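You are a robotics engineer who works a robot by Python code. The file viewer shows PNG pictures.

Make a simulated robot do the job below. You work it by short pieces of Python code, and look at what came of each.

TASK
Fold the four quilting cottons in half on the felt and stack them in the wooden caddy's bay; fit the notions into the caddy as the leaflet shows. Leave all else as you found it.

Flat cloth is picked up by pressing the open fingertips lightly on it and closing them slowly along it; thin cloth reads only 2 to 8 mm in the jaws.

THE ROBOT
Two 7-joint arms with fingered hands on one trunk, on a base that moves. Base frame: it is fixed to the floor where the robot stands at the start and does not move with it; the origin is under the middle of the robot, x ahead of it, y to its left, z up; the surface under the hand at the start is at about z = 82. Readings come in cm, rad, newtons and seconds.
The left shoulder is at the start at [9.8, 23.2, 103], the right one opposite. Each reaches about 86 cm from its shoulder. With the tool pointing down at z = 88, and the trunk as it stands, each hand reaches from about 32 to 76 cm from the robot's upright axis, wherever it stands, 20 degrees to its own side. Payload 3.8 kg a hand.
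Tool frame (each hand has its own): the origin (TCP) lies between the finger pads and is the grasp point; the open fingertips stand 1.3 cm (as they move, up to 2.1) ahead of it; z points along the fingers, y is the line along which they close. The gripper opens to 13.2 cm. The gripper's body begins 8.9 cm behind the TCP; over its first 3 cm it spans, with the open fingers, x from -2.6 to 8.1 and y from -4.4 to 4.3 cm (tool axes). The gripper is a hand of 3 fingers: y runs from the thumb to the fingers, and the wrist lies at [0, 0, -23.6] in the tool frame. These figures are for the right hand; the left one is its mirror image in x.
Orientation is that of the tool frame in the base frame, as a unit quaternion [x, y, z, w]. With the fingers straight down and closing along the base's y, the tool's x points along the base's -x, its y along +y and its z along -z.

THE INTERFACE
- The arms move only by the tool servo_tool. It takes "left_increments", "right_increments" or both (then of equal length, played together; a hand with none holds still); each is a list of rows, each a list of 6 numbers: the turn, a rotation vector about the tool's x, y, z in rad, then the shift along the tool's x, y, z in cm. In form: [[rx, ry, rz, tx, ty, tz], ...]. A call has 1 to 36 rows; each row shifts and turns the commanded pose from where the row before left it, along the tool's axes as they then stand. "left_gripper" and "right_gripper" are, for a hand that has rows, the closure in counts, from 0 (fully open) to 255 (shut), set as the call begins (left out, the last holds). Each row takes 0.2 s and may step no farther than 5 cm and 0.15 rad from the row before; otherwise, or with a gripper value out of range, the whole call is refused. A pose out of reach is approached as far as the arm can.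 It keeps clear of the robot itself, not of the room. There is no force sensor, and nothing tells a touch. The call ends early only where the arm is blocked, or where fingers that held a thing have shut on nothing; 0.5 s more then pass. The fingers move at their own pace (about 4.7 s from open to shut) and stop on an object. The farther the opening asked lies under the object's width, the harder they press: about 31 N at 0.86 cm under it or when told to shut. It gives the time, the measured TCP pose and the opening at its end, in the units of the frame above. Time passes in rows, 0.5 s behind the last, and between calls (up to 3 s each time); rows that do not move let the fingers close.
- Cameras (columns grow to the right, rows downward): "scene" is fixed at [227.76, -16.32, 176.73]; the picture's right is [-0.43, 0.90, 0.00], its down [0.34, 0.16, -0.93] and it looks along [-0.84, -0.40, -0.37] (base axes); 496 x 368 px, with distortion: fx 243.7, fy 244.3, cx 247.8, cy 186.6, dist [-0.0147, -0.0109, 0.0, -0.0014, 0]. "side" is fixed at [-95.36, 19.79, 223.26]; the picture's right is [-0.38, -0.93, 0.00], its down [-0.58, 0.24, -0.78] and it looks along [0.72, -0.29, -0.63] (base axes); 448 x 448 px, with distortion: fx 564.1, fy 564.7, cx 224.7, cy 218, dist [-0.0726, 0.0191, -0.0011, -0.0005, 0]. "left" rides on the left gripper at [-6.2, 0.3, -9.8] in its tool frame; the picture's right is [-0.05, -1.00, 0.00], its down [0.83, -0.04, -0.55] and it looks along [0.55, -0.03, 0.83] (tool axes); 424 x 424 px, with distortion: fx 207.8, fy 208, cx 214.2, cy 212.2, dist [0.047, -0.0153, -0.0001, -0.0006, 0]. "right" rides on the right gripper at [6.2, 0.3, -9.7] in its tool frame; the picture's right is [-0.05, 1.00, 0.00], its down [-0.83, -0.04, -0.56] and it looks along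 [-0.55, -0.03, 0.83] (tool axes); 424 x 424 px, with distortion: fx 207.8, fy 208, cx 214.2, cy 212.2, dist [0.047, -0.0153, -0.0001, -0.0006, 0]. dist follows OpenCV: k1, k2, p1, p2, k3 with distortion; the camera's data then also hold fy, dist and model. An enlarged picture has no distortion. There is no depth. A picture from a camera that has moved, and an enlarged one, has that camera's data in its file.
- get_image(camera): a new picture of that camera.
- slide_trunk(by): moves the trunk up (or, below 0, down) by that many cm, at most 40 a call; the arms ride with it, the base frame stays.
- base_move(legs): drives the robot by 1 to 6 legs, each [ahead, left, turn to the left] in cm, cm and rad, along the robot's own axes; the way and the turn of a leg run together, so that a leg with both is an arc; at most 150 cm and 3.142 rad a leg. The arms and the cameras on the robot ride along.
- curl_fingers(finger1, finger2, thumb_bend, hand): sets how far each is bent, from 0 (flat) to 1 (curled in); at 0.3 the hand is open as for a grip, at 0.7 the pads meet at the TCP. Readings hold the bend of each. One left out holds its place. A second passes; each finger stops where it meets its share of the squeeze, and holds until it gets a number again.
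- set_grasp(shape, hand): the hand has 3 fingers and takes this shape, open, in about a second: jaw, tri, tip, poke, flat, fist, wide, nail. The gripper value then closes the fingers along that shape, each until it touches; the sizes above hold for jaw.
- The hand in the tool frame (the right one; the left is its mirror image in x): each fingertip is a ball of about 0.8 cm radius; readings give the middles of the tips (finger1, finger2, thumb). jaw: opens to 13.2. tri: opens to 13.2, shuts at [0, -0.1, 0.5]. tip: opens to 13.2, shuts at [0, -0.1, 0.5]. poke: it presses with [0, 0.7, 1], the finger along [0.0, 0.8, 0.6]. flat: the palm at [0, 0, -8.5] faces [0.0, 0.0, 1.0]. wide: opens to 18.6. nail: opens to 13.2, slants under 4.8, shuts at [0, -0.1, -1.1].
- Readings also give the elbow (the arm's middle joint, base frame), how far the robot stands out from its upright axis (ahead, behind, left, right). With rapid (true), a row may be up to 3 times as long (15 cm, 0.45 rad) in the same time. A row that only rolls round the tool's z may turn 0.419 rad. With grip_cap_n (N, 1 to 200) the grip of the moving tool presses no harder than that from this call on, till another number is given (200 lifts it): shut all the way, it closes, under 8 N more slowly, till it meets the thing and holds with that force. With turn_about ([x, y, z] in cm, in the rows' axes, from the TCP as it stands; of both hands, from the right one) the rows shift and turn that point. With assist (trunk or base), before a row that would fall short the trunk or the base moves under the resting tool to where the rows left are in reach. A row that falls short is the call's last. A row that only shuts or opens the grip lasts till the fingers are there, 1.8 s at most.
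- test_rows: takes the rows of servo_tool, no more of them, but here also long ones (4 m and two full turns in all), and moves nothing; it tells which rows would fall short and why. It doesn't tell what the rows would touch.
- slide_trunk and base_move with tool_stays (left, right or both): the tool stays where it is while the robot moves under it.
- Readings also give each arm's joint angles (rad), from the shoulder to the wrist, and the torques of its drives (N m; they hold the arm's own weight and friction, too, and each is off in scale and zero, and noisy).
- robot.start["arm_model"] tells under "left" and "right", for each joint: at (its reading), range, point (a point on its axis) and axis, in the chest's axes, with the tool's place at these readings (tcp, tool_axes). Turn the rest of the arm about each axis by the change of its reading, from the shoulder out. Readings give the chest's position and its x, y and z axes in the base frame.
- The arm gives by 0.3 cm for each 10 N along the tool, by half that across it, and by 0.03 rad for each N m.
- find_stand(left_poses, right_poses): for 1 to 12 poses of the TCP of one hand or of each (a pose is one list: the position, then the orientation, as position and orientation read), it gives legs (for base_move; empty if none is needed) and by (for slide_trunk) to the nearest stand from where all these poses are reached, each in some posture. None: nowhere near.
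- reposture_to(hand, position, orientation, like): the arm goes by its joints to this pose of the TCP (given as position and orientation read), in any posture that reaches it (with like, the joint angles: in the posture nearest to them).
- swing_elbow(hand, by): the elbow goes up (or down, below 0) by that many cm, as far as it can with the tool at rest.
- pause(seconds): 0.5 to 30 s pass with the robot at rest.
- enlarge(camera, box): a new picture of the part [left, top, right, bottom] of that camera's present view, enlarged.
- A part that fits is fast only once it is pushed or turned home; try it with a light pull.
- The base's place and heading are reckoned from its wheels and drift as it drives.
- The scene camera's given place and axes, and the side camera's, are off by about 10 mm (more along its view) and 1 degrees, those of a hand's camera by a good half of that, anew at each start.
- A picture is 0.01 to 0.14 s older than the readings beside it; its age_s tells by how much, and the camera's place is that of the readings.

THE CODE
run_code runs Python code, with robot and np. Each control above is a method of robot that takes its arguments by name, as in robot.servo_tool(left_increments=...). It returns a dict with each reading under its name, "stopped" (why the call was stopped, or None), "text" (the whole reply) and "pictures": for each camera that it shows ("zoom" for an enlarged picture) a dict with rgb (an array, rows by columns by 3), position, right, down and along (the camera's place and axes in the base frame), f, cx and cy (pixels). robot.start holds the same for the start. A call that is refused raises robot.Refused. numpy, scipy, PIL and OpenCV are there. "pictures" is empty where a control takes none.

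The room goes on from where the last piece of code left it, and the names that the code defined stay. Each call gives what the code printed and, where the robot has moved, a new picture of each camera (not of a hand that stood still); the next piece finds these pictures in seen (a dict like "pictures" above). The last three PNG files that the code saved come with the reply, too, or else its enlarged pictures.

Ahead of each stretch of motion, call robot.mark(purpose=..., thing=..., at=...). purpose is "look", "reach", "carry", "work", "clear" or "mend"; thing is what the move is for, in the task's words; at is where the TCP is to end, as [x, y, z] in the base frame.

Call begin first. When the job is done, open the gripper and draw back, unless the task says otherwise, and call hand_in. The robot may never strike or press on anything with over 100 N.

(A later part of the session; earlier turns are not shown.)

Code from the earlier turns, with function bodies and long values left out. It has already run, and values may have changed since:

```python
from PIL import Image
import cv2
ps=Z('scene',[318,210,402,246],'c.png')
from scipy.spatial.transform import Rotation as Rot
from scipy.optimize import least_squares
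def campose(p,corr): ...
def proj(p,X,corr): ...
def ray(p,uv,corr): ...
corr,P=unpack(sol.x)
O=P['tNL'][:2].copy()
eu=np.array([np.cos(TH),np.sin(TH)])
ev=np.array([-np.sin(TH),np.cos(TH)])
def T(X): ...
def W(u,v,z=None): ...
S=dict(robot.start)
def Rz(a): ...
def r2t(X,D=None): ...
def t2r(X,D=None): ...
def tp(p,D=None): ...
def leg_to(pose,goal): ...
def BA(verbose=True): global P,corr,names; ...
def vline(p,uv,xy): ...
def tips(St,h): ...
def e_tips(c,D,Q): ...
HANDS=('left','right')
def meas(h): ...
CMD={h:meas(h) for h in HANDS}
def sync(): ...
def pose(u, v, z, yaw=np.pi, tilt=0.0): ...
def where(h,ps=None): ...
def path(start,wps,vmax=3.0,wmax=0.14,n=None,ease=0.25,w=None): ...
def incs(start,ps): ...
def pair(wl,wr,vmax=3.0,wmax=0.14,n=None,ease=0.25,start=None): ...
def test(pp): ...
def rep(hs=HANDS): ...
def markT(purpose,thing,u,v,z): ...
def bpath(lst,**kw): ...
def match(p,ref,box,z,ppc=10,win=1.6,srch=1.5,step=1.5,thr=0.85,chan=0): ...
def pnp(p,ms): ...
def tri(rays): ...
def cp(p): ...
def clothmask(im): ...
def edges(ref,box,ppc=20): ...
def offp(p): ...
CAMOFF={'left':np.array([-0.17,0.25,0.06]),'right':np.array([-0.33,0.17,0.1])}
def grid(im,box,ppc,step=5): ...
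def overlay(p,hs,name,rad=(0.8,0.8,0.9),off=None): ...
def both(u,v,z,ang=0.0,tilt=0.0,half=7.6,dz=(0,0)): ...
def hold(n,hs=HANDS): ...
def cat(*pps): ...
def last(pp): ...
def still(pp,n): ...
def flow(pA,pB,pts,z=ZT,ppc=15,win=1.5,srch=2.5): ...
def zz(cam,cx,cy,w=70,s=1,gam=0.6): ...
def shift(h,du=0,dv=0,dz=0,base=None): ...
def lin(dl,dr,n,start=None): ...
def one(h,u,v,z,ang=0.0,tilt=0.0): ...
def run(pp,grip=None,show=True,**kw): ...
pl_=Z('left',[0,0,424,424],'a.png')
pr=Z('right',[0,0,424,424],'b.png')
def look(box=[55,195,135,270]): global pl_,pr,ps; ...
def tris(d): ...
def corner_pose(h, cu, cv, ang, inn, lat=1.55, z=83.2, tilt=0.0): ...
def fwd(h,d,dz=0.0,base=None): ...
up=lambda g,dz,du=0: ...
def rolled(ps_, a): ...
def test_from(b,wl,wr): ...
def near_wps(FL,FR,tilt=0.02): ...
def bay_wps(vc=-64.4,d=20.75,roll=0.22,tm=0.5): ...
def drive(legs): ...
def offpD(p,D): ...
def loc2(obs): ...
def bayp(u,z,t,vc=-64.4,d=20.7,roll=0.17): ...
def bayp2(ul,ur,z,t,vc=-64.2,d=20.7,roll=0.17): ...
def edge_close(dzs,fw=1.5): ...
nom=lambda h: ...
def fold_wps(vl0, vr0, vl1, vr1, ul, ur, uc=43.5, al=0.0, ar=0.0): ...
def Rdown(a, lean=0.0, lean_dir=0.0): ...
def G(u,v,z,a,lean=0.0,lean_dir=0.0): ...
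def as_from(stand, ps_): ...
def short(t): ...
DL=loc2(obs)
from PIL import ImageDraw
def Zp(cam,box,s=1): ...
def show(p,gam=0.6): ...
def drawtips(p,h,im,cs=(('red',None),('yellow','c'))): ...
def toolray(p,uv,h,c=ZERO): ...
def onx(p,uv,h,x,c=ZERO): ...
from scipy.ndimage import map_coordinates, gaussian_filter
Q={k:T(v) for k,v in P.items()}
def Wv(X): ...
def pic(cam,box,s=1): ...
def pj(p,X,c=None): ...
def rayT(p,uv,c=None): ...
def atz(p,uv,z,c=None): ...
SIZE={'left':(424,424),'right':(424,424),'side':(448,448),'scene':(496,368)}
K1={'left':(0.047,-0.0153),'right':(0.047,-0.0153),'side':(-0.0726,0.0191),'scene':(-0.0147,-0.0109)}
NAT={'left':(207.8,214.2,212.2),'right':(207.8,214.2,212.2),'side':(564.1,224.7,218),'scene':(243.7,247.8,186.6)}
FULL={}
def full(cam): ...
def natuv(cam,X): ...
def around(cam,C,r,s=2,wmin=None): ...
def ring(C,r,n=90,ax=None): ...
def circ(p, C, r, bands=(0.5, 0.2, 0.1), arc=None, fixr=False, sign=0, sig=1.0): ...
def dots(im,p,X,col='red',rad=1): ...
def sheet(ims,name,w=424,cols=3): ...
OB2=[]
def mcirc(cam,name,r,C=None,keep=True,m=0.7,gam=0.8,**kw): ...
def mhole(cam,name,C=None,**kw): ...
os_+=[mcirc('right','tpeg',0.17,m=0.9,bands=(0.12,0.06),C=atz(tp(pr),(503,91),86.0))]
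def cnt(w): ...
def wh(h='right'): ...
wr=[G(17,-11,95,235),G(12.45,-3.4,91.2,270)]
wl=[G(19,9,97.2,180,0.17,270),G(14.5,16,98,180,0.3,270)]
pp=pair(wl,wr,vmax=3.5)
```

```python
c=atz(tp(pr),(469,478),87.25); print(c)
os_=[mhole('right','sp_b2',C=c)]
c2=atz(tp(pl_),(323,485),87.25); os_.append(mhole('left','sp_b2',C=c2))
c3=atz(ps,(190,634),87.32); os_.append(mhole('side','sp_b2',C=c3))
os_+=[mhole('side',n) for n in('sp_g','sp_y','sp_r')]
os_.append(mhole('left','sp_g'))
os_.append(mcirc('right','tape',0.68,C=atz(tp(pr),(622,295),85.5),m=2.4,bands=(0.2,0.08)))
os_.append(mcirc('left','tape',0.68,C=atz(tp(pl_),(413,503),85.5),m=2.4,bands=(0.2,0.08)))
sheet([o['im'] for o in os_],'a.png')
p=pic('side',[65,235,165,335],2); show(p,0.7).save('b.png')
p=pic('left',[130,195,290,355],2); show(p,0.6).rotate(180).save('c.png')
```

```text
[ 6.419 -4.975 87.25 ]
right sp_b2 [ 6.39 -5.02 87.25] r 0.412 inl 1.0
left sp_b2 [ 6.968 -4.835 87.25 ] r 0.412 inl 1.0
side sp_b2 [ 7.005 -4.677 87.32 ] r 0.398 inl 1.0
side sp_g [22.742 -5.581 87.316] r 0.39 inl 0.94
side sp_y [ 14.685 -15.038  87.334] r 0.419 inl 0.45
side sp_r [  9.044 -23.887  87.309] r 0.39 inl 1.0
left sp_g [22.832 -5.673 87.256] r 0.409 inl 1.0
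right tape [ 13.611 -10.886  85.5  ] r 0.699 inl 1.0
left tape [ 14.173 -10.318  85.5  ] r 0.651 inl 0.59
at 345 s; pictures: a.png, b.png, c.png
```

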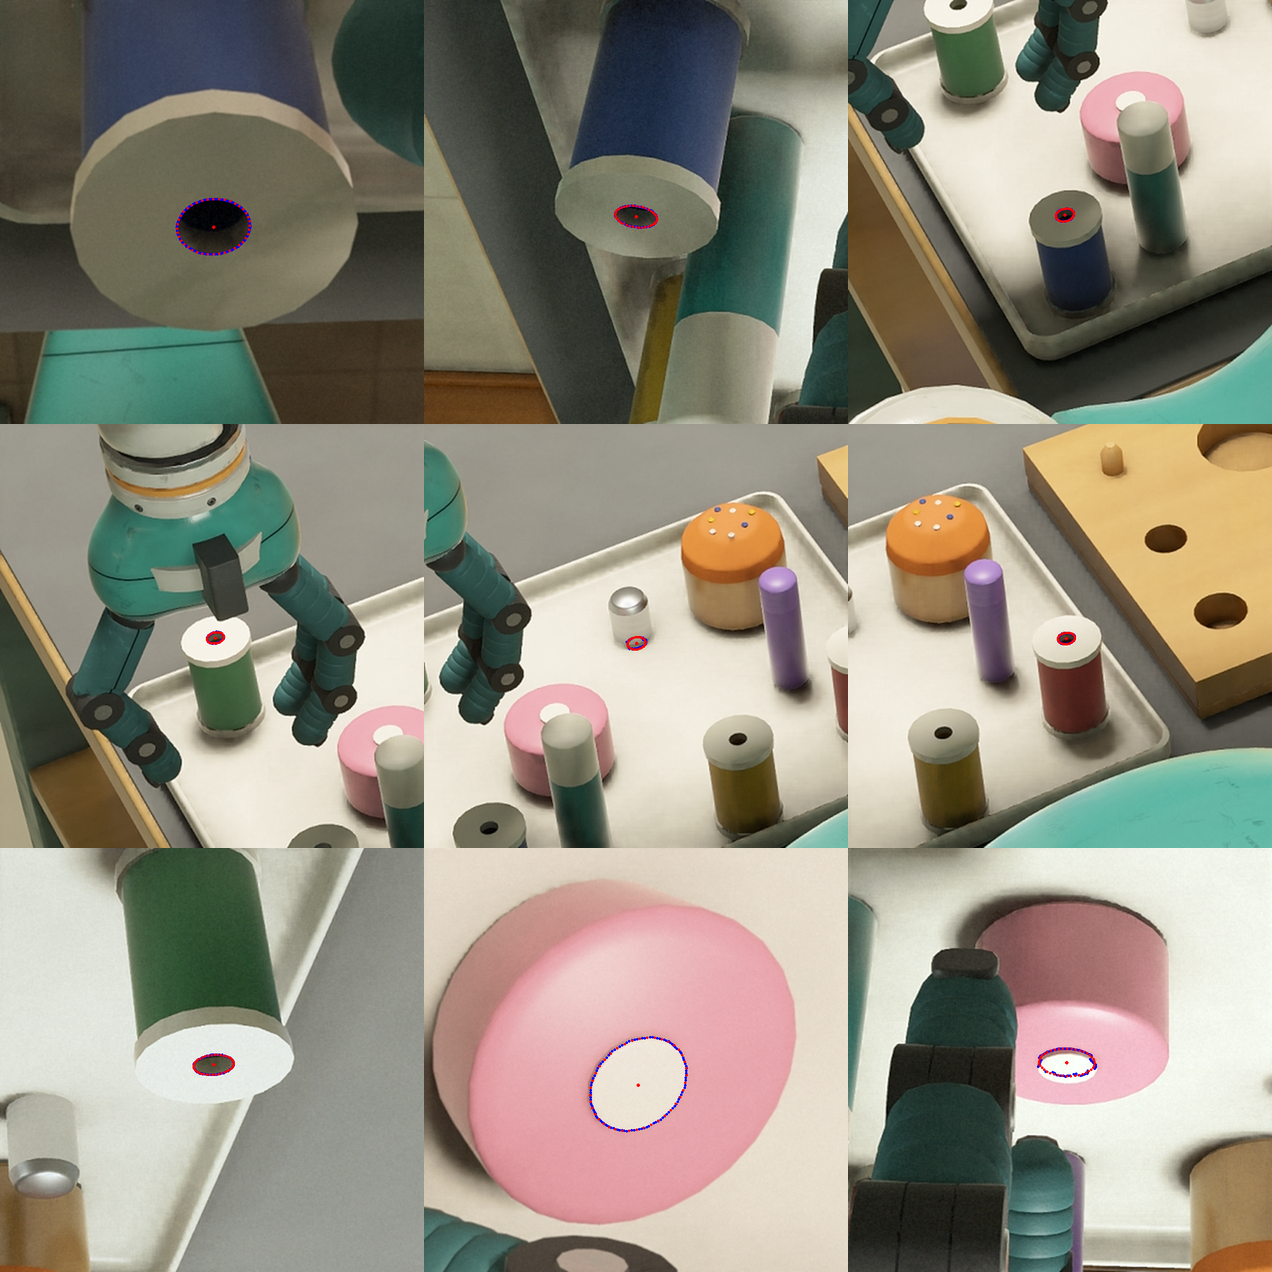

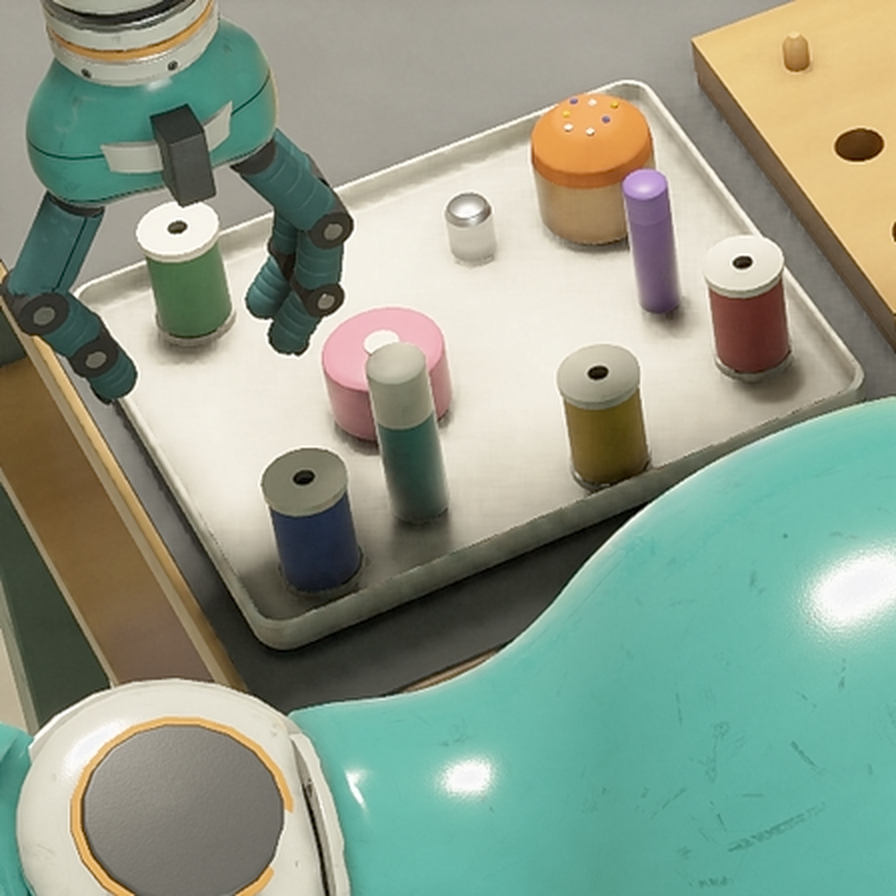

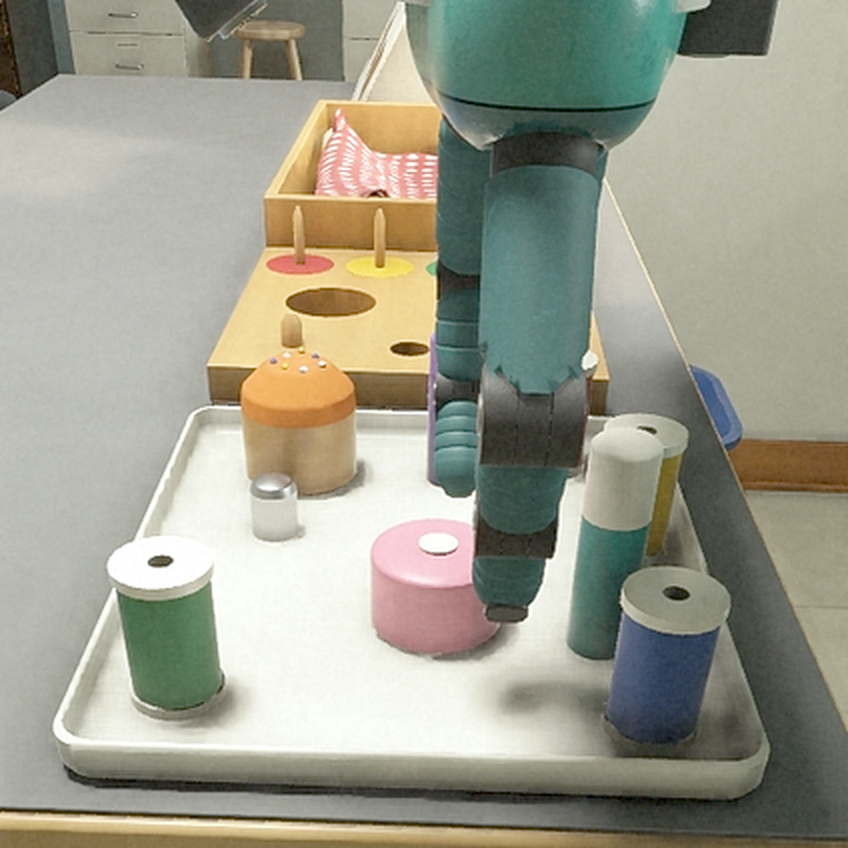

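```python
OB2[:]=[o for o in OB2 if o['inl']>0.8]
Q['sp_b0']=Q['sp_b'].copy(); Q['sp_b2']=np.array([7.0,-4.68,87.32])
pa=pic('side',[62,245,108,291],2); show(pa,0.5).save('a.png')
pb=pic('left',[160,225,230,295],2); show(pb,0.45).save('b.png')
pc=pic('right',[30,150,210,330],2); show(pc,0.45).save('c.png')
pd=pic('right',[235,140,395,300],2)
```

```text
at 345 s; pictures: a.png, b.png, c.png
```

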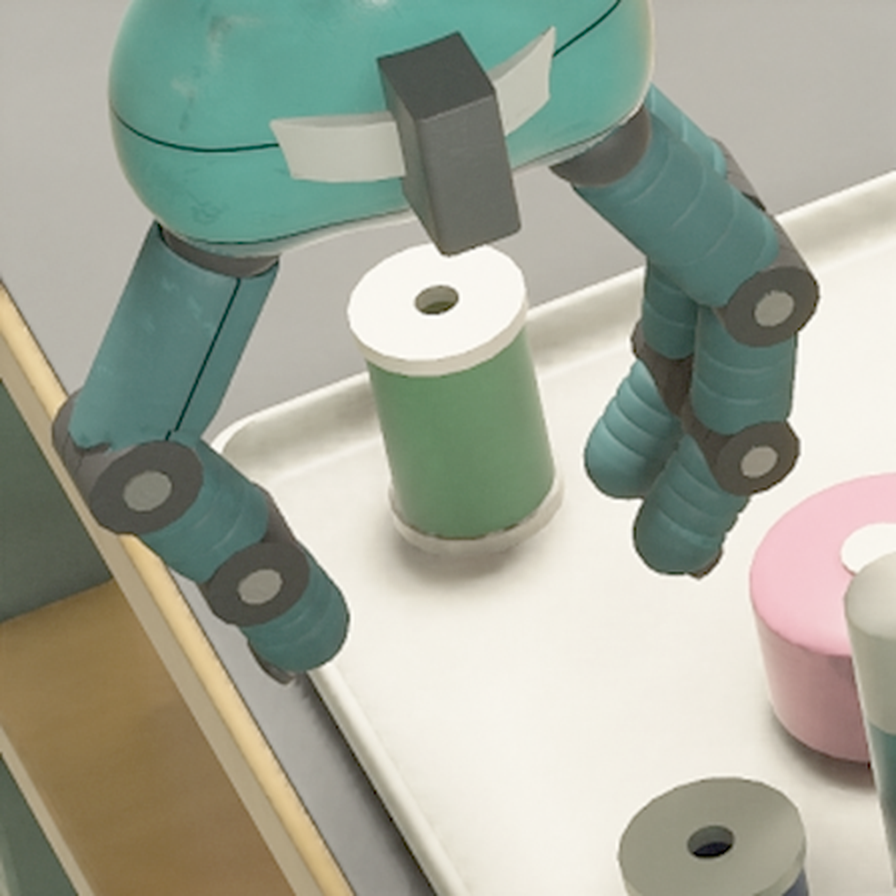

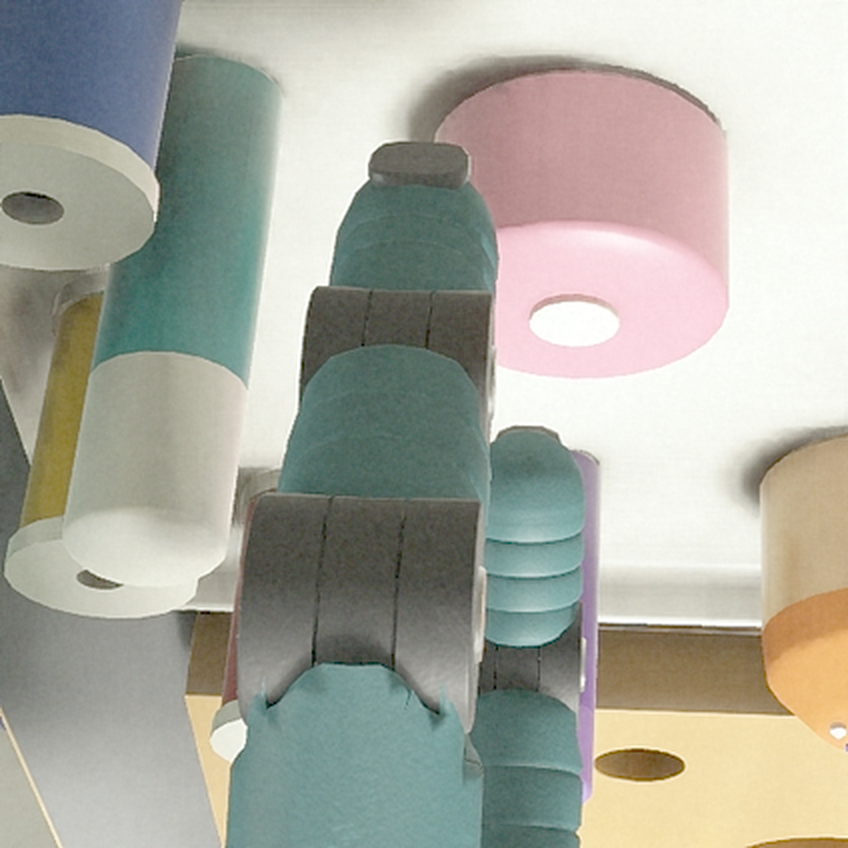

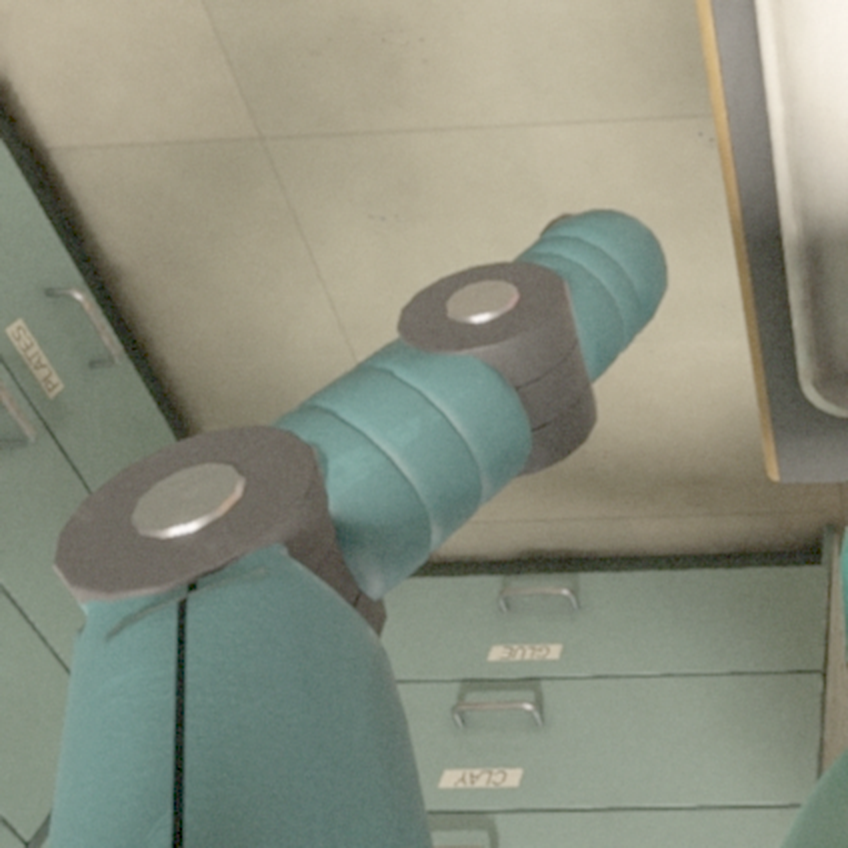

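```python
os_=[mhole('left','sp_y',keep=False)] if False else []
for n,r_ in (('d_r',2.05),('d_y',2.05),('w_t',2.5),('h_n',1.02)): os_.append(mcirc('left',n,r_,bands=(0.6,0.25,0.12),m=1.0))
for n,r_ in (('w_t',2.5),('w_p',2.6),('h_n',1.02),('h_g',1.3)): os_.append(mcirc('side',n,r_,bands=(0.3,0.15),m=1.0))
os_.append(mcirc('side','sp_y',0.4,bands=(0.15,0.08),sign=-1))
sheet([o['im'] for o in os_],'a.png'); show(pd,0.5).save('b.png')
```

```text
left d_r [ 23.098 -46.276  84.477] r 2.087 inl 0.68
left d_y [ 17.556 -45.675  84.452] r 2.166 inl 0.21
left w_t [ 20.631 -39.53   84.444] r 2.54 inl 0.85
left h_n [ 15.944 -32.535  84.446] r 1.019 inl 0.82
side w_t [ 20.373 -39.025  84.504] r 2.524 inl 0.98
side w_p [ 10.97  -38.894  84.503] r 2.625 inl 0.97
side h_n [ 15.793 -32.154  84.506] r 1.024 inl 1.0
side h_g [  9.779 -32.079  84.488] r 1.276 inl 1.0
side sp_y [  6.334 -16.441  87.334] r 0.392 inl 0.96
at 345 s; pictures: a.png, b.png
```

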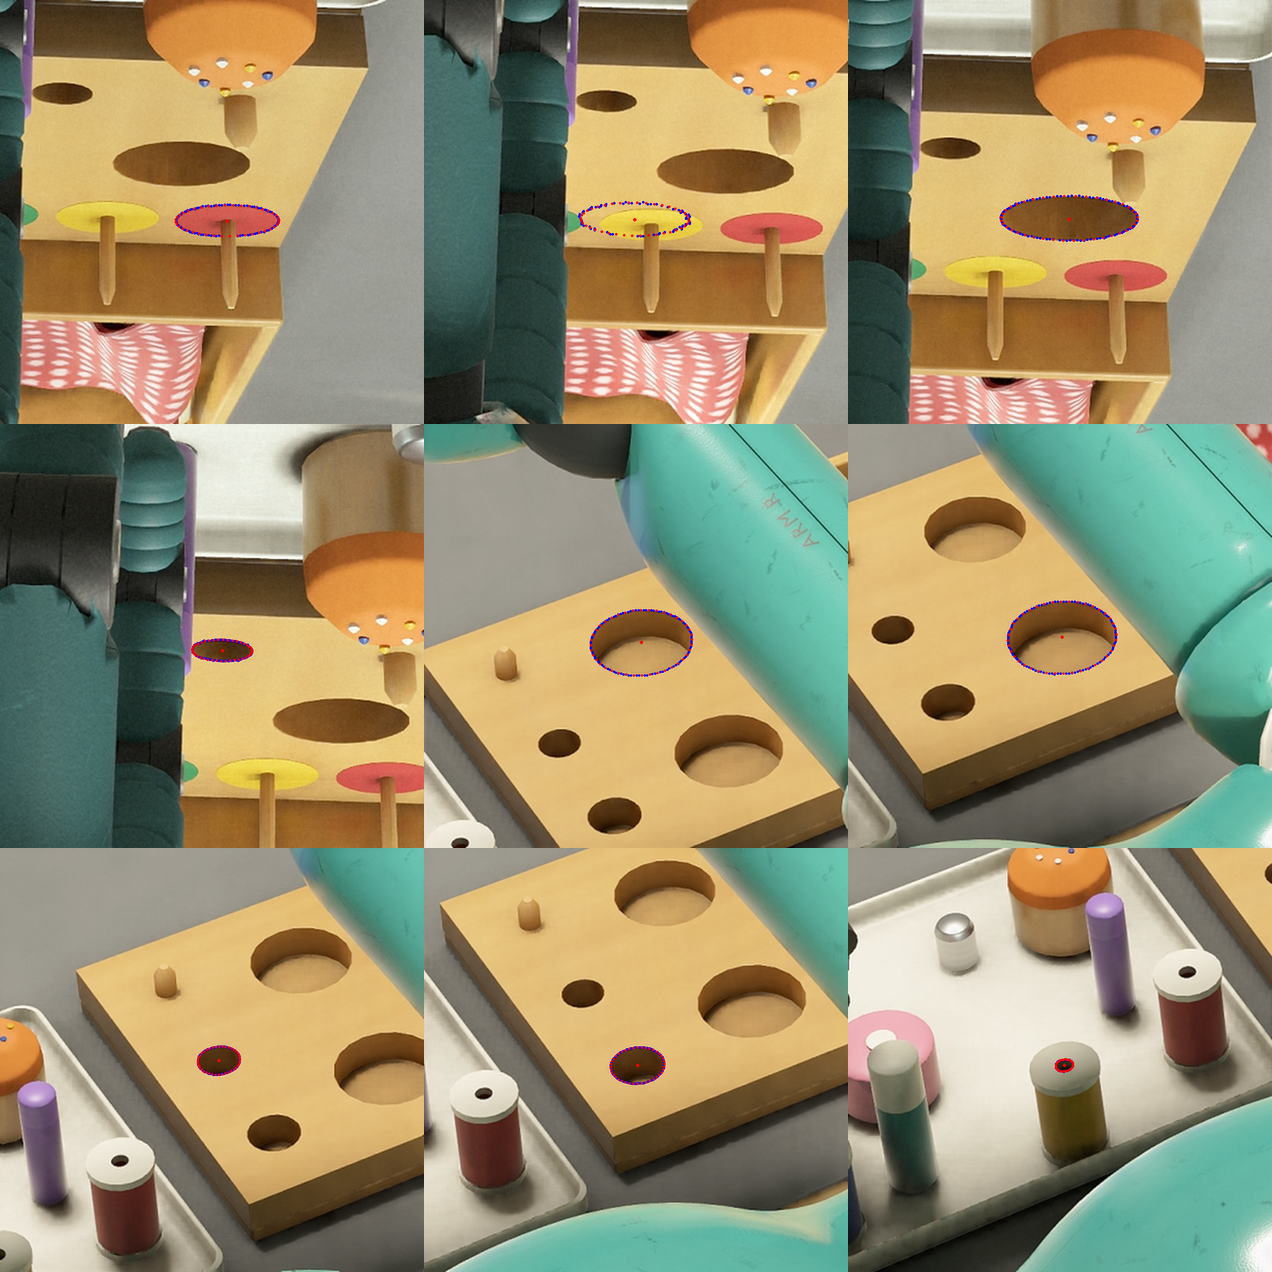

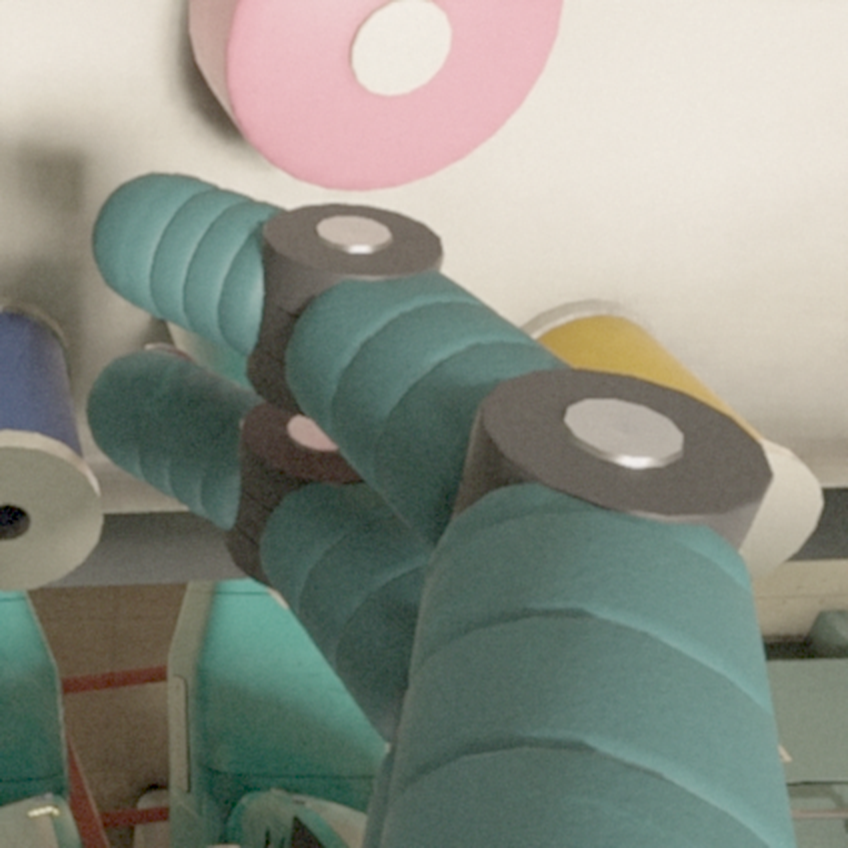

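```python
OB2[:]=[o for o in OB2 if o['inl']>0.6 and not(o['name']=='tape' and o['inl']<0.8)]
RT=np.array([[*eu,0],[*ev,0],[0,0,1.]])      # world -> table rotation
def toldT(ps_): return T(r2t(ps_[0])),RT@Rz(DL[2])@ps_[1]
def fromT(p,R): return t2r(W(*p)),Rz(-DL[2])@RT.T@R
def camT(p,c=None):
    R,t=campose(p,corr if c is None else c); return T(t),RT@R
print(np.abs(np.array(pc['along'])-np.array(pd['along'])).max())
E0={}
for h in HANDS:
    q=full(h); t,R=camT(q); p0,R0=toldT(meas(h)); E0[h]=(R0.T@(t-p0),R0.T@R); print(h,E0[h][0])
def nd(p,uv):
    u=(np.atleast_2d(np.array(uv,float))+0.5)/p['s']-0.5; return np.c_[(u[:,0]-p['cx'])/p['f'],(u[:,1]-p['cy'])/p['f'],np.ones(len(u))]
def prep(o):
    if 'nd' not in o:
        k=np.abs(np.linalg.norm(o['pts'][:,:2]-o['C'][:2],axis=1)-o['r'])<0.06; X=o['pts'][k]; X=X[np.linspace(0,len(X)-1,30).astype(int)]
        o['nd']=nd(o['p'],pj(o['p'],X))
    return o
PT=[]   # point observations: (pic,time,name or hand feature,uv,sigma cm)
t1=S['time']
PT+=[(pa,t1,('J1',-1),(260,585),.03),(pa,t1,('J2',-1),(147,490),.03),(pa,t1,('F1',-1,-1.2),(758,461),.06),(pa,t1,('F2',-1,-1.2),(773,308),.06),
     (pb,t1,('J1',0),(391,383),.04),(pb,t1,('J2',0),(359,612),.04),(pb,t1,('J1',1),(494,385),.04),(pb,t1,('J2',1),(484,614),.04),
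     (pc,t1,('J1',1),(483,300),.02),(pc,t1,('J2',1),(188,499),.02),(pd,t1,('F1',1,1.2),(354,232),.05),(pd,t1,('F2',1,1.2),(624,430),.05),(pd,t1,('F1',1,-1.2),(323,434),.06),
     (pb,t1,'tape',(574,323),.04),(pa,t1,'sp_g',(437,300),.03)]
RG=lambda n:'hole' if n.startswith('sp_') else 'disk' if n.startswith('d_') else n
RAD={'hole':0.405,'disk':2.05,'w_t':2.52,'w_p':2.62,'h_n':1.02,'h_g':1.28,'tape':0.69,'tpeg':0.22}
Q0={k:v.copy() for k,v in Q.items()}
HF={'J1':np.array([-4.3,-1.5]),'J2':np.array([-5.8,-4.3]),'F1':np.array([4.3,-1.5]),'F2':np.array([5.3,-4.3])}; HW=np.array([1.0,1.15])
E={h:E0[h] for h in HANDS}; HP={}
def BA2(verbose=True):
    global E,HW
    obs=[prep(o) for o in OB2]; ns=sorted({o['name'] for o in obs}|{o[2] for o in PT if isinstance(o[2],str)}); rs=sorted({RG(o['name']) for o in obs})
    told={}
    for p,t in [(o['p'],o['time']) for o in obs]+[(o[0],o[1]) for o in PT]:
        if p['cam'] in HANDS: told[(p['cam'],t if p['cam']=='right' else ('L0' if t<343 else 'L1'))]=toldT(p['tool'][p['cam']])
    ks=list(told); hf=list(HF); fixed={id(p):camT(p) for p in [o['p'] for o in obs]+[o[0] for o in PT] if p['cam'] not in HANDS}
    def unp(x):
        i=0; e={}
        for h in HANDS: e[h]=(E0[h][0]+x[i:i+3],E0[h][1]@Rot.from_rotvec(x[i+3:i+6]).as_matrix()); i+=6
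        hp={}
        for k in ks: hp[k]=(told[k][0]+x[i:i+3],Rot.from_rotvec(x[i+3:i+6]).as_matrix()@told[k][1]); i+=6
        q={}
        for n in ns: q[n]=Q0[n]+x[i:i+3]; i+=3
        rd={}
        for n in rs: rd[n]=RAD[n]+x[i]; i+=1
        f_={}
        for n in hf: f_[n]=HF[n]+x[i:i+2]; i+=2
        return e,hp,q,rd,f_,np.array([1.0,1.15])+x[i:i+2]
    sig=np.array(([.5]*3+[.008]*3)*2+([.4]*3+[.01]*3)*len(ks)+[.08,.08,.06]*len(ns)+[.1]*len(rs)+[2,2]*len(hf)+[.2,.2])
    def cam(p,t,e,hp):
        h=p['cam']
        if h not in HANDS: return fixed[id(p)]
        p0,R0=hp[(h,t if h=='right' else ('L0' if t<343 else 'L1'))]; return p0+R0@e[h][0],R0@e[h][1]
    def f(x,det=False):
        e,hp,q,rd,f_,hw=unp(x); r=[x/sig]; D=[]
        for o in obs:
            t,R=cam(o['p'],o['time'],e,hp); d=o['nd']@R.T; C=q[o['name']]; X=t+d*((C[2]-t[2])/d[:,2:]); ee=np.linalg.norm(X[:,:2]-C[:2],axis=1)-rd[RG(o['name'])]
            dist=np.linalg.norm(C-t); s=0.03 if dist<25 else 0.08 if dist<45 else 0.14
            r.append(ee/s); D.append((o['p']['cam'],o['time'],o['name'],round(float(np.sqrt((ee**2).mean())),3)))
        for p,tm,n,uv,s in PT:
            t,R=cam(p,tm,e,hp); d=R@nd(p,uv)[0]; d/=np.linalg.norm(d)
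            if isinstance(n,str): X=q[n]
            else: p0,R0=hp[('right',tm)]; X=p0+R0@np.array([n[1]*hw[int(n[0][1])-1]+(n[2] if len(n)>2 else 0),*f_[n[0]]])
            ee=np.cross(d,X-t); r.append(ee/s); D.append((p['cam'],tm,n,round(float(np.linalg.norm(ee)),3)))
        for g in (['sp_b','sp_b2','sp_g','sp_y','sp_r'],['d_b','d_g','d_y','d_r','w_t','w_p','h_n','h_g']):
            z=np.array([q[n][2] for n in g if n in q]); r.append((z-z.mean())/0.015)
        return D if det else np.concatenate(r)
    s=least_squares(f,np.zeros(len(sig)),x_scale=sig,loss='soft_l1'); e,hp,q,rd,f_,hw=unp(s.x); E=e; HP.update(hp); Q.update(q); HW=hw
    if verbose:
        for h in HANDS: print(h,'E',e[h][0],np.degrees(Rot.from_matrix(E0[h][1].T@e[h][1]).as_rotvec()))
        for k in ks: print(k,'told',told[k][0],'off',hp[k][0]-told[k][0],np.degrees(Rot.from_matrix(hp[k][1]@told[k][1].T).as_rotvec()))
        print({n:(q[n]).round(2).tolist() for n in ns}); print({k:round(float(v),3) for k,v in rd.items()},f_,hw); print(f(s.x,True))
    return rd
rd=BA2()
```

```text
0.0
left [-5.988  0.143 -9.022]
right [  6.461   0.53  -10.511]
left E [-5.899  0.039 -9.022] [ 0.069 -0.143  0.035]
right E [  6.86    0.416 -10.505] [ 0.209 -0.286 -0.132]
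('right', 341.2) told [ 25.064 -24.193  96.26 ] off [-0.011  0.165 -0.093] [ 0.248 -0.027 -0.071]
('left', 'L0') told [25.366 -1.634 95.85 ] off [ 0.01  -0.041  0.013] [ 0.047  0.073 -0.035]
('right', 344.9) told [12.431 -3.36  91.13 ] off [0.079 0.088 0.082] [ 0.457 -0.126 -0.053]
('left', 'L1') told [14.538 16.008 97.98 ] off [ 0.055 -0.022 -0.011] [ 0.072  0.061 -0.166]
{'d_b': [8.38, -45.47, 84.5], 'd_g': [13.18, -45.55, 84.5], 'd_r': [22.8, -45.72, 84.51], 'd_y': [17.99, -45.62, 84.5], 'h_g': [9.79, -32.08, 84.5], 'h_n': [15.79, -32.16, 84.5], 'sp_b': [12.84, -3.79, 87.32], 'sp_b2': [7.0, -4.69, 87.33], 'sp_g': [22.76, -5.59, 87.31], 'sp_r': [9.04, -23.89, 87.32], 'sp_y': [6.35, -16.44, 87.32], 'tape': [14.17, -10.52, 85.53], 'tpeg': [21.79, -32.26, 86.09], 'w_p': [10.99, -38.89, 84.5], 'w_t': [20.39, -39.03, 84.5]}
{'disk': 2.059, 'h_g': 1.278, 'h_n': 1.03, 'hole': 0.407, 'tape': 0.693, 'tpeg': 0.22, 'w_p': 2.618, 'w_t': 2.516} {'J1': array([-4.194, -1.383]), 'J2': array([-5.718, -4.445]), 'F1': array([ 4.339, -1.114]), 'F2': array([ 5.002, -4.451])} [0.981 1.065]
[('right', 341.2, 'h_n', 0.009), ('right', 341.2, 'h_g', 0.009), ('left', 341.2, 'w_t', 0.014), ('left', 341.2, 'w_p', 0.019), ('left', 341.2, 'h_n', 0.015), ('right', 341.2, 'sp_r', 0.002), ('right', 341.2, 'sp_y', 0.003), ('right', 341.2, 'sp_g', 0.008), ('left', 341.2, 'sp_b', 0.004), ('left', 341.2, 'd_b', 0.01), ('left', 341.2, 'd_g', 0.011), ('left', 341.2, 'd_y', 0.012), ('left', 341.2, 'd_r', 0.014), ('right', 341.2, 'tpeg', 0.002), ('right', 344.9, 'sp_b2', 0.002), ('left', 344.9, 'sp_b2', 0.01), ('side', 344.9, 'sp_b2', 0.016), ('side', 344.9, 'sp_g', 0.027), ('side', 344.9, 'sp_r', 0.022), ('left', 344.9, 'sp_g', 0.008), ('right', 344.9, 'tape', 0.004), ('left', 344.9, 'd_r', 0.02), ('left', 344.9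, 'w_t', 0.024), ('left', 344.9, 'h_n', 0.033), ('side', 344.9, 'w_t', 0.019), ('side', 344.9, 'w_p', 0.018), ('side', 344.9, 'h_n', 0.012), ('side', 344.9, 'h_g', 0.013), ('side', 344.9, 'sp_y', 0.02), ('side', 344.9, ('J1', -1), 0.017), ('side', 344.9, ('J2', -1), 0.013), ('side', 344.9, ('F1', -1, -1.2), 0.004), ('side', 344.9, ('F2', -1, -1.2), 0.038), ('left', 344.9, ('J1', 0), 0.07), ('left', 344.9, ('J2', 0), 0.024), ('left', 344.9, ('J1', 1), 0.006), ('left', 344.9, ('J2', 1), 0.037), ('right', 344.9, ('J1', 1), 0.009), ('right', 344.9, ('J2', 1), 0.002), ('right', 344.9, ('F1', 1, 1.2), 0.047), ('right', 344.9, ('F2', 1, 1.2), 0.03), ('right', 344.9, ('F1', 1, -1.2), 0.062), ('left', 344.9, 'tape', 0.025), ('side', 344.9, 'sp_g', 0.02)]
at 345 s; pictures: none, as the robot has not moved
```

```python
def inhand(p,uv,x=None,z=None,h='right'):
    t,R=E[h]; d=R@nd(p,uv)[0]; k=(x-t[0])/d[0] if x is not None else (z-t[2])/d[2]; return t+k*d
print(inhand(pc,(605,272),x=0),inhand(pd,(162,243),x=1.2),inhand(pd,(152,417),x=-1.2))
OFS=[HP[('right',t1)][0]-toldT(meas('right'))[0],HP[('right',t1)][1]@toldT(meas('right'))[1].T]
def RD(a): return RT@Rdown(a)
def truep(ps_=None):
    p,R=toldT(meas('right') if ps_ is None else ps_); return p+OFS[0],OFS[1]@R
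def cmdp(p,R): return fromT(np.array(p,float)-OFS[0],OFS[1].T@R)
def H(u,v,z,a,off=(0,0,0)):
    # true hand pose (commanded form) with the hand-frame point off at (u,v,z)
    R=RD(a); return cmdp(np.array([u,v,z])-R@np.array(off,float),R)
OBJ={'sp_b':[7.0,-4.69,1.6,87.32],'sp_g':[22.76,-5.59,1.6,87.32],'sp_y':[6.35,-16.44,1.6,87.32],'sp_r':[9.04,-23.89,1.6,87.32],'glue':[8.4,-9.29,1.17,90.05],'needle':[13.73,-22.07,0.87,88.9],
     'thim':[20.89,-16.89,0.92,84.6],'tape':[14.0,-10.3,2.37,85.55],'pinc':[20.14,-22.38,2.45,87.5]}
for n in 'bgyr': OBJ['peg_'+n]=[*Q['d_'+n][:2],0.28,87.75]
OBJ['tpeg']=[21.79,-32.26,0.6,86.1]
def handballs(w):
    g=w/2+0.8; B=[]
    for x,s,j2 in ((0,-1,3.3),(1.2,1,2.65),(-1.2,1,2.65)):
        pts=np.array([[x,s*g,0.45,0.82],[x,s*(g+1.1),-1.25,0.92],[x,s*(0.75*g+j2),-4.4,1.15],[x,s*3.2,-8.5,1.15]])
        for a,b in zip(pts,pts[1:]): B+=[a+(b-a)*k for k in np.linspace(0,1,5)]
        for j,hw in ((1,1.0),(2,1.1)):
            for sx in(-1,1): B+=[[x+sx*(hw-0.3),pts[j,1]+0.55*np.cos(q),pts[j,2]+0.55*np.sin(q),0.32+0.2*(j-1)] for q in np.arange(6)*np.pi/3]
        B.append([x,s*(g+0.4),1.1,0.33])
    B+=[[7,0.4,-11,2.0],[-4,0,-11,1.5]]
    return np.array(B,float)
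def clear(poses,w,skip=(),held=None):
    B=handballs(w)
    if held: B=np.vstack([B,[[0.9*held[0]*np.cos(q),0.2+0.9*held[0]*np.sin(q),held[1]-0.1,0.1] for q in np.arange(16)*np.pi/8]])
    out={}
    for ps_ in poses:
        p,R=truep(ps_); X=p+B[:,:3]@R.T
        for n,(u,v,r,zt) in OBJ.items():
            if n in skip: continue
            dr=np.hypot(X[:,0]-u,X[:,1]-v)-r; dz=X[:,2]-zt
            d=np.where((dr>0)&(dz>0),np.hypot(dr,dz),np.maximum(dr,dz))-B[:,3]; out[n]=min(out.get(n,99),d.min())
        for n,lo,hi in (('wall',(5.6,-81,80),(25.3,-49.05,87.35)),('deck',(5.8,-50,80),(25.7,-28.9,84.5)),('tray',(0,-28,80),(30,0,82.35))):
            if n in skip: continue
            e=np.maximum(np.array(lo)-X,X-np.array(hi)); d=np.linalg.norm(np.maximum(e,0),axis=1)+np.minimum(e.max(1),0)-B[:,3]; out[n]=min(out.get(n,99),d.min())
    return {k:round(float(v),2) for k,v in sorted(out.items(),key=lambda kv:kv[1])[:4]}
GO=(0,0.25,0.45)
for a in (190,200,215,225,235): print(a,clear([H(7.0,-4.69,z,a,GO) for z in (86,87,88,89,90)],4.8))
wps=[H(9.3,-4.0,91.0,232,GO),H(7.0,-4.69,89.6,215,GO)]
pp={'right':path(CMD['right'],wps)}; print(len(pp['right']),clear(pp['right'],4.8),short(test(pp)))
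```

```text
[ 0.    -3.489  0.725] [1.2   2.961 0.705] [-1.2    3.026  0.737]
190 {'sp_b': 0.76, 'tray': 2.67, 'glue': 3.03, 'tape': 3.8}
200 {'sp_b': 0.76, 'glue': 2.51, 'tray': 2.67, 'tape': 4.57}
215 {'sp_b': 0.76, 'glue': 1.68, 'tray': 2.67, 'tape': 5.49}
225 {'sp_b': 0.76, 'glue': 1.13, 'tray': 2.67, 'sp_y': 5.36}
235 {'glue': 0.47, 'sp_b': 0.76, 'tray': 2.67, 'tape': 4.93}
10 {'glue': 0.51, 'sp_b': 1.96, 'tape': 4.41, 'tray': 6.27} every row is in reach
at 345 s; pictures: scene, side
```

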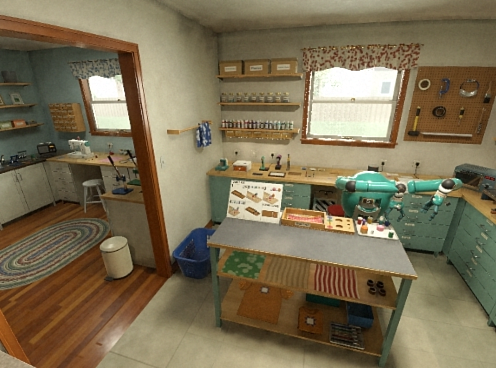

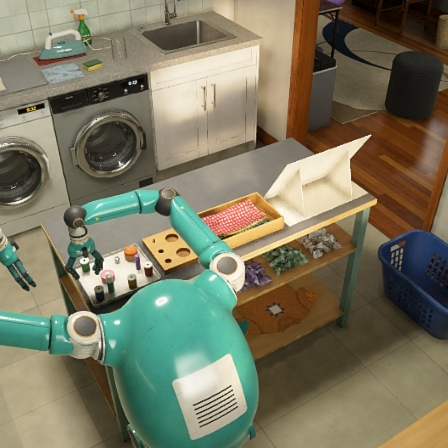

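```python
_hb=handballs
def handballs(w):
    B=_hb(w); B[:,1]-=0.2; B[:,2]+=0.27; return B
GO=(0,-0.07,0.72)
wps=[H(9.8,-3.7,91.0,228,GO),H(7.0,-4.69,89.4,212,GO)]
pp={'right':path(CMD['right'],wps)}; print(len(pp['right']),clear(pp['right'],4.8),short(test(pp)))
markT('reach','blue spool',7.0,-4.69,86.7)
r=run(pp)
def cpose():   # right camera, table frame
    p,R=truep(); return p+R@E['right'][0],R@E['right'][1]
def rp(box,s=2):
    # a right-hand picture that carries the fitted camera pose
    return fixpic(pic('right',box,s))
def fixpic(p):
    if p['cam']=='right': t,R=cpose()
    elif p['cam']=='left': p0,R0=HP[('left','L1')]; t,R=p0+R0@E['left'][0],R0@E['left'][1]
    else: return p
    R=RT.T@R; p['position']=W(*t); p['right'],p['down'],p['along']=R.T; return p
corr=dict(corr); corr0={k:v.copy() for k,v in corr.items()}; corr['left']=np.zeros(6); corr['right']=np.zeros(6)
for h in HANDS: CAMOFF[h]=np.zeros(3)
def pic(cam,box,s=1):
    p=Zp(cam,box,s); p['tool']={h:meas(h) for h in HANDS}; return fixpic(p)
FULL.clear()
Q['sp_b']=Q['sp_b2'].copy()
os_=[mhole('right','sp_b',keep=False),mhole('left','sp_b',keep=False),mcirc('right','tape',0.69,m=2.4,bands=(0.3,0.1),keep=False)]
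sheet([o['im'] for o in os_],'a.png'); show(pic('right',[0,0,424,424],2),0.7).save('b.png')
```

```text
11 {'glue': 0.73, 'sp_b': 1.84, 'tape': 4.22, 'tray': 6.07} every row is in reach
right at [ 6.85  -4.785 90.01 ] err [-0.016  0.028 -0.028] rot [ 0.006  0.036 -0.185] w 4.74 tips [[1.22, 3.16, 0.56], [-1.18, 3.16, 0.48], [0.02, -3.32, 0.41]] 
   q [2.459, 0.548, -1.391, 1.709, -1.208, 1.527, 1.127] tq [13.11, 3.97, 6.92, -1.72, 0.14, 0.15, 0.08]
right sp_b [ 7.284 -4.843 87.327] r 0.409 inl 1.0
left sp_b [ 7.026 -4.729 87.327] r 0.407 inl 1.0
right tape [ 14.438 -10.68   85.528] r 0.683 inl 1.0
at 347 s; pictures: scene, right, side, a.png, b.png
```

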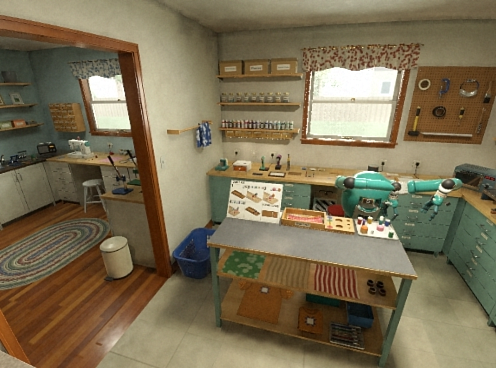

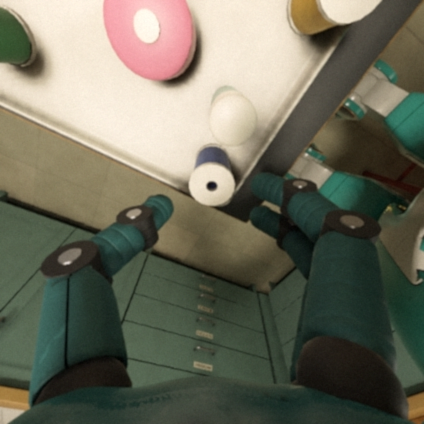

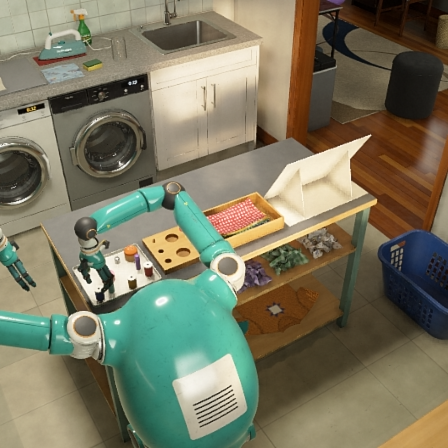

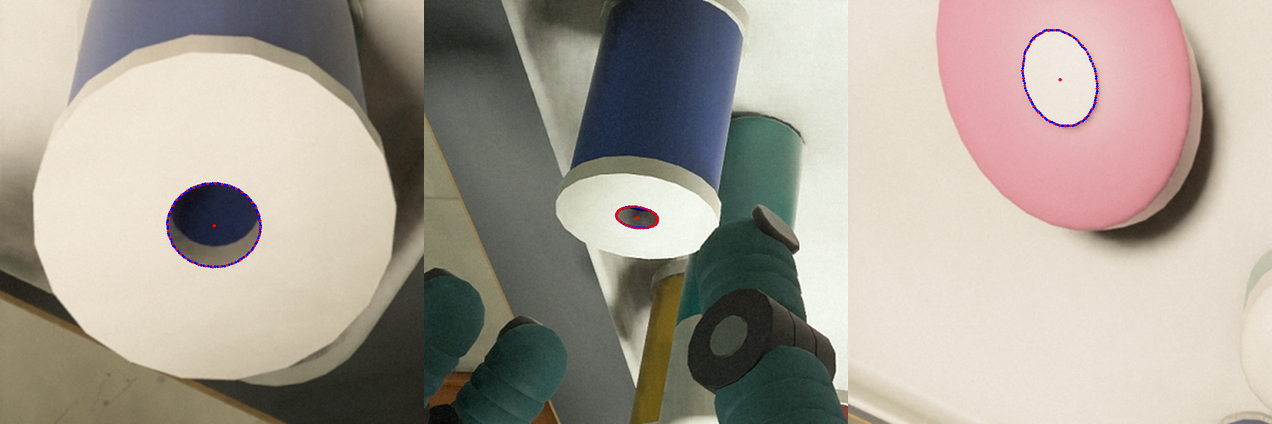

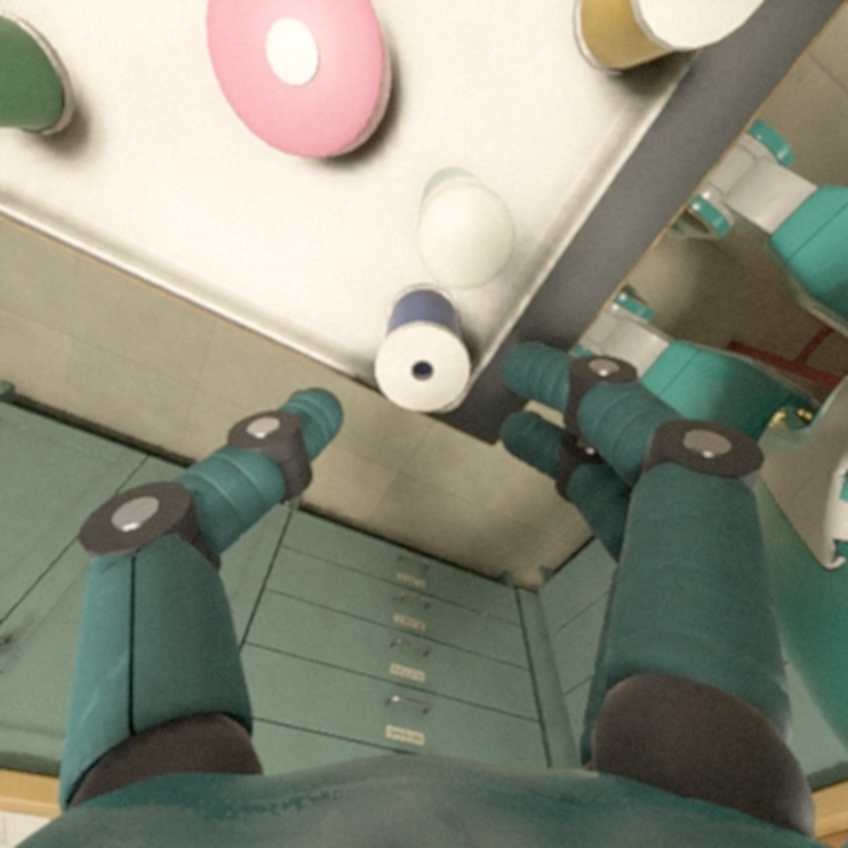

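```python
def RG(n):
    return 'hole' if n.startswith('sp_') else 'disk' if n.startswith('d_') else n
def locate(obs,pts=(),free=(),sp=0.2,sr=0.005,apply=True):
    # true pose of the right hand from circles seen by its camera (landmarks fixed unless free) and hand points seen by the others
    p0,R0=toldT(meas('right')); obs=[prep(o) for o in obs]
    sig=np.array([sp]*3+[sr]*3+[3,3]*len(free))
    def unp(x):
        q=dict(Q)
        for i,n in enumerate(free): q[n]=Q[n]+np.array([x[6+2*i],x[7+2*i],0])
        return p0+OFS[0]+x[:3],Rot.from_rotvec(x[3:6]).as_matrix()@OFS[1]@R0,q
    def f(x,det=False):
        p,R,q=unp(x); r=[x/sig]; D=[]
        for o in obs:
            t,Rc=(p+R@E['right'][0],R@E['right'][1]) if o['p']['cam']=='right' else camT(o['p'])
            d=o['nd']@Rc.T; C=q[o['name']]+np.array([0,0,o.get('dz',0)]); X=t+d*((C[2]-t[2])/d[:,2:]); ee=np.linalg.norm(X[:,:2]-C[:2],axis=1)-rd[o.get('rg',RG(o['name']))]
            r.append(ee/(0.06 if np.linalg.norm(C-t)<25 else 0.15)); D.append((o['name'],round(float(np.sqrt((ee**2).mean())),3)))
        for pp_,X,uv,s in pts:
            t,Rc=(p+R@E['right'][0],R@E['right'][1]) if pp_['cam']=='right' else camT(pp_)
            d=Rc@nd(pp_,uv)[0]; d/=np.linalg.norm(d); ee=np.cross(d,(q[X] if isinstance(X,str) else p+R@np.array(X))-t); r.append(ee/s); D.append((pp_['cam'],round(float(np.linalg.norm(ee)),3)))
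        return D if det else np.concatenate(r)
    s=least_squares(f,np.zeros(len(sig)),x_scale=sig,loss='soft_l1'); p,R,q=unp(s.x)
    cov=np.linalg.inv(s.jac.T@s.jac)
    print('off',p-p0,np.degrees(Rot.from_matrix(R@R0.T).as_rotvec()),'sd',np.sqrt(np.diag(cov))[:3],f(s.x,True),{n:q[n] for n in free})
    if apply:
        OFS[0],OFS[1]=p-p0,R@R0.T; FULL.clear()
        for n in free: Q[n]=q[n]
    return p,R
rd['flange']=1.585
pb2=pic('left',[135,225,205,295],2); im=show(pb2,0.5); 
p,R=truep()
for X in ([-HW[0],-4.194,-1.383],[-HW[1],-5.718,-4.445]): dots(im,pb2,p+R@np.array(X),'red',3); print(pj(pb2,p+R@np.array(X)))
im.save('a.png')
pa2=pic('side',[75,255,121,301],2); im=show(pa2,0.5)
for X in ([-HW[0],-4.194,-1.383],[-HW[1],-5.718,-4.445]): dots(im,pa2,p+R@np.array(X),'red',3); print(pj(pa2,p+R@np.array(X)))
im.save('b.png')
_=locate([os_[0],os_[2]],apply=False)
```

```text
[491.277 391.091]
[564.562 626.979]
[194.288 440.598]
[ 91.044 287.003]
off [-0.199  0.232  0.1  ] [ 0.464 -0.145  0.019] sd [0.023 0.028 0.043] [('sp_b', 0.003), ('tape', 0.01)] {}
at 347 s; pictures: a.png, b.png
```

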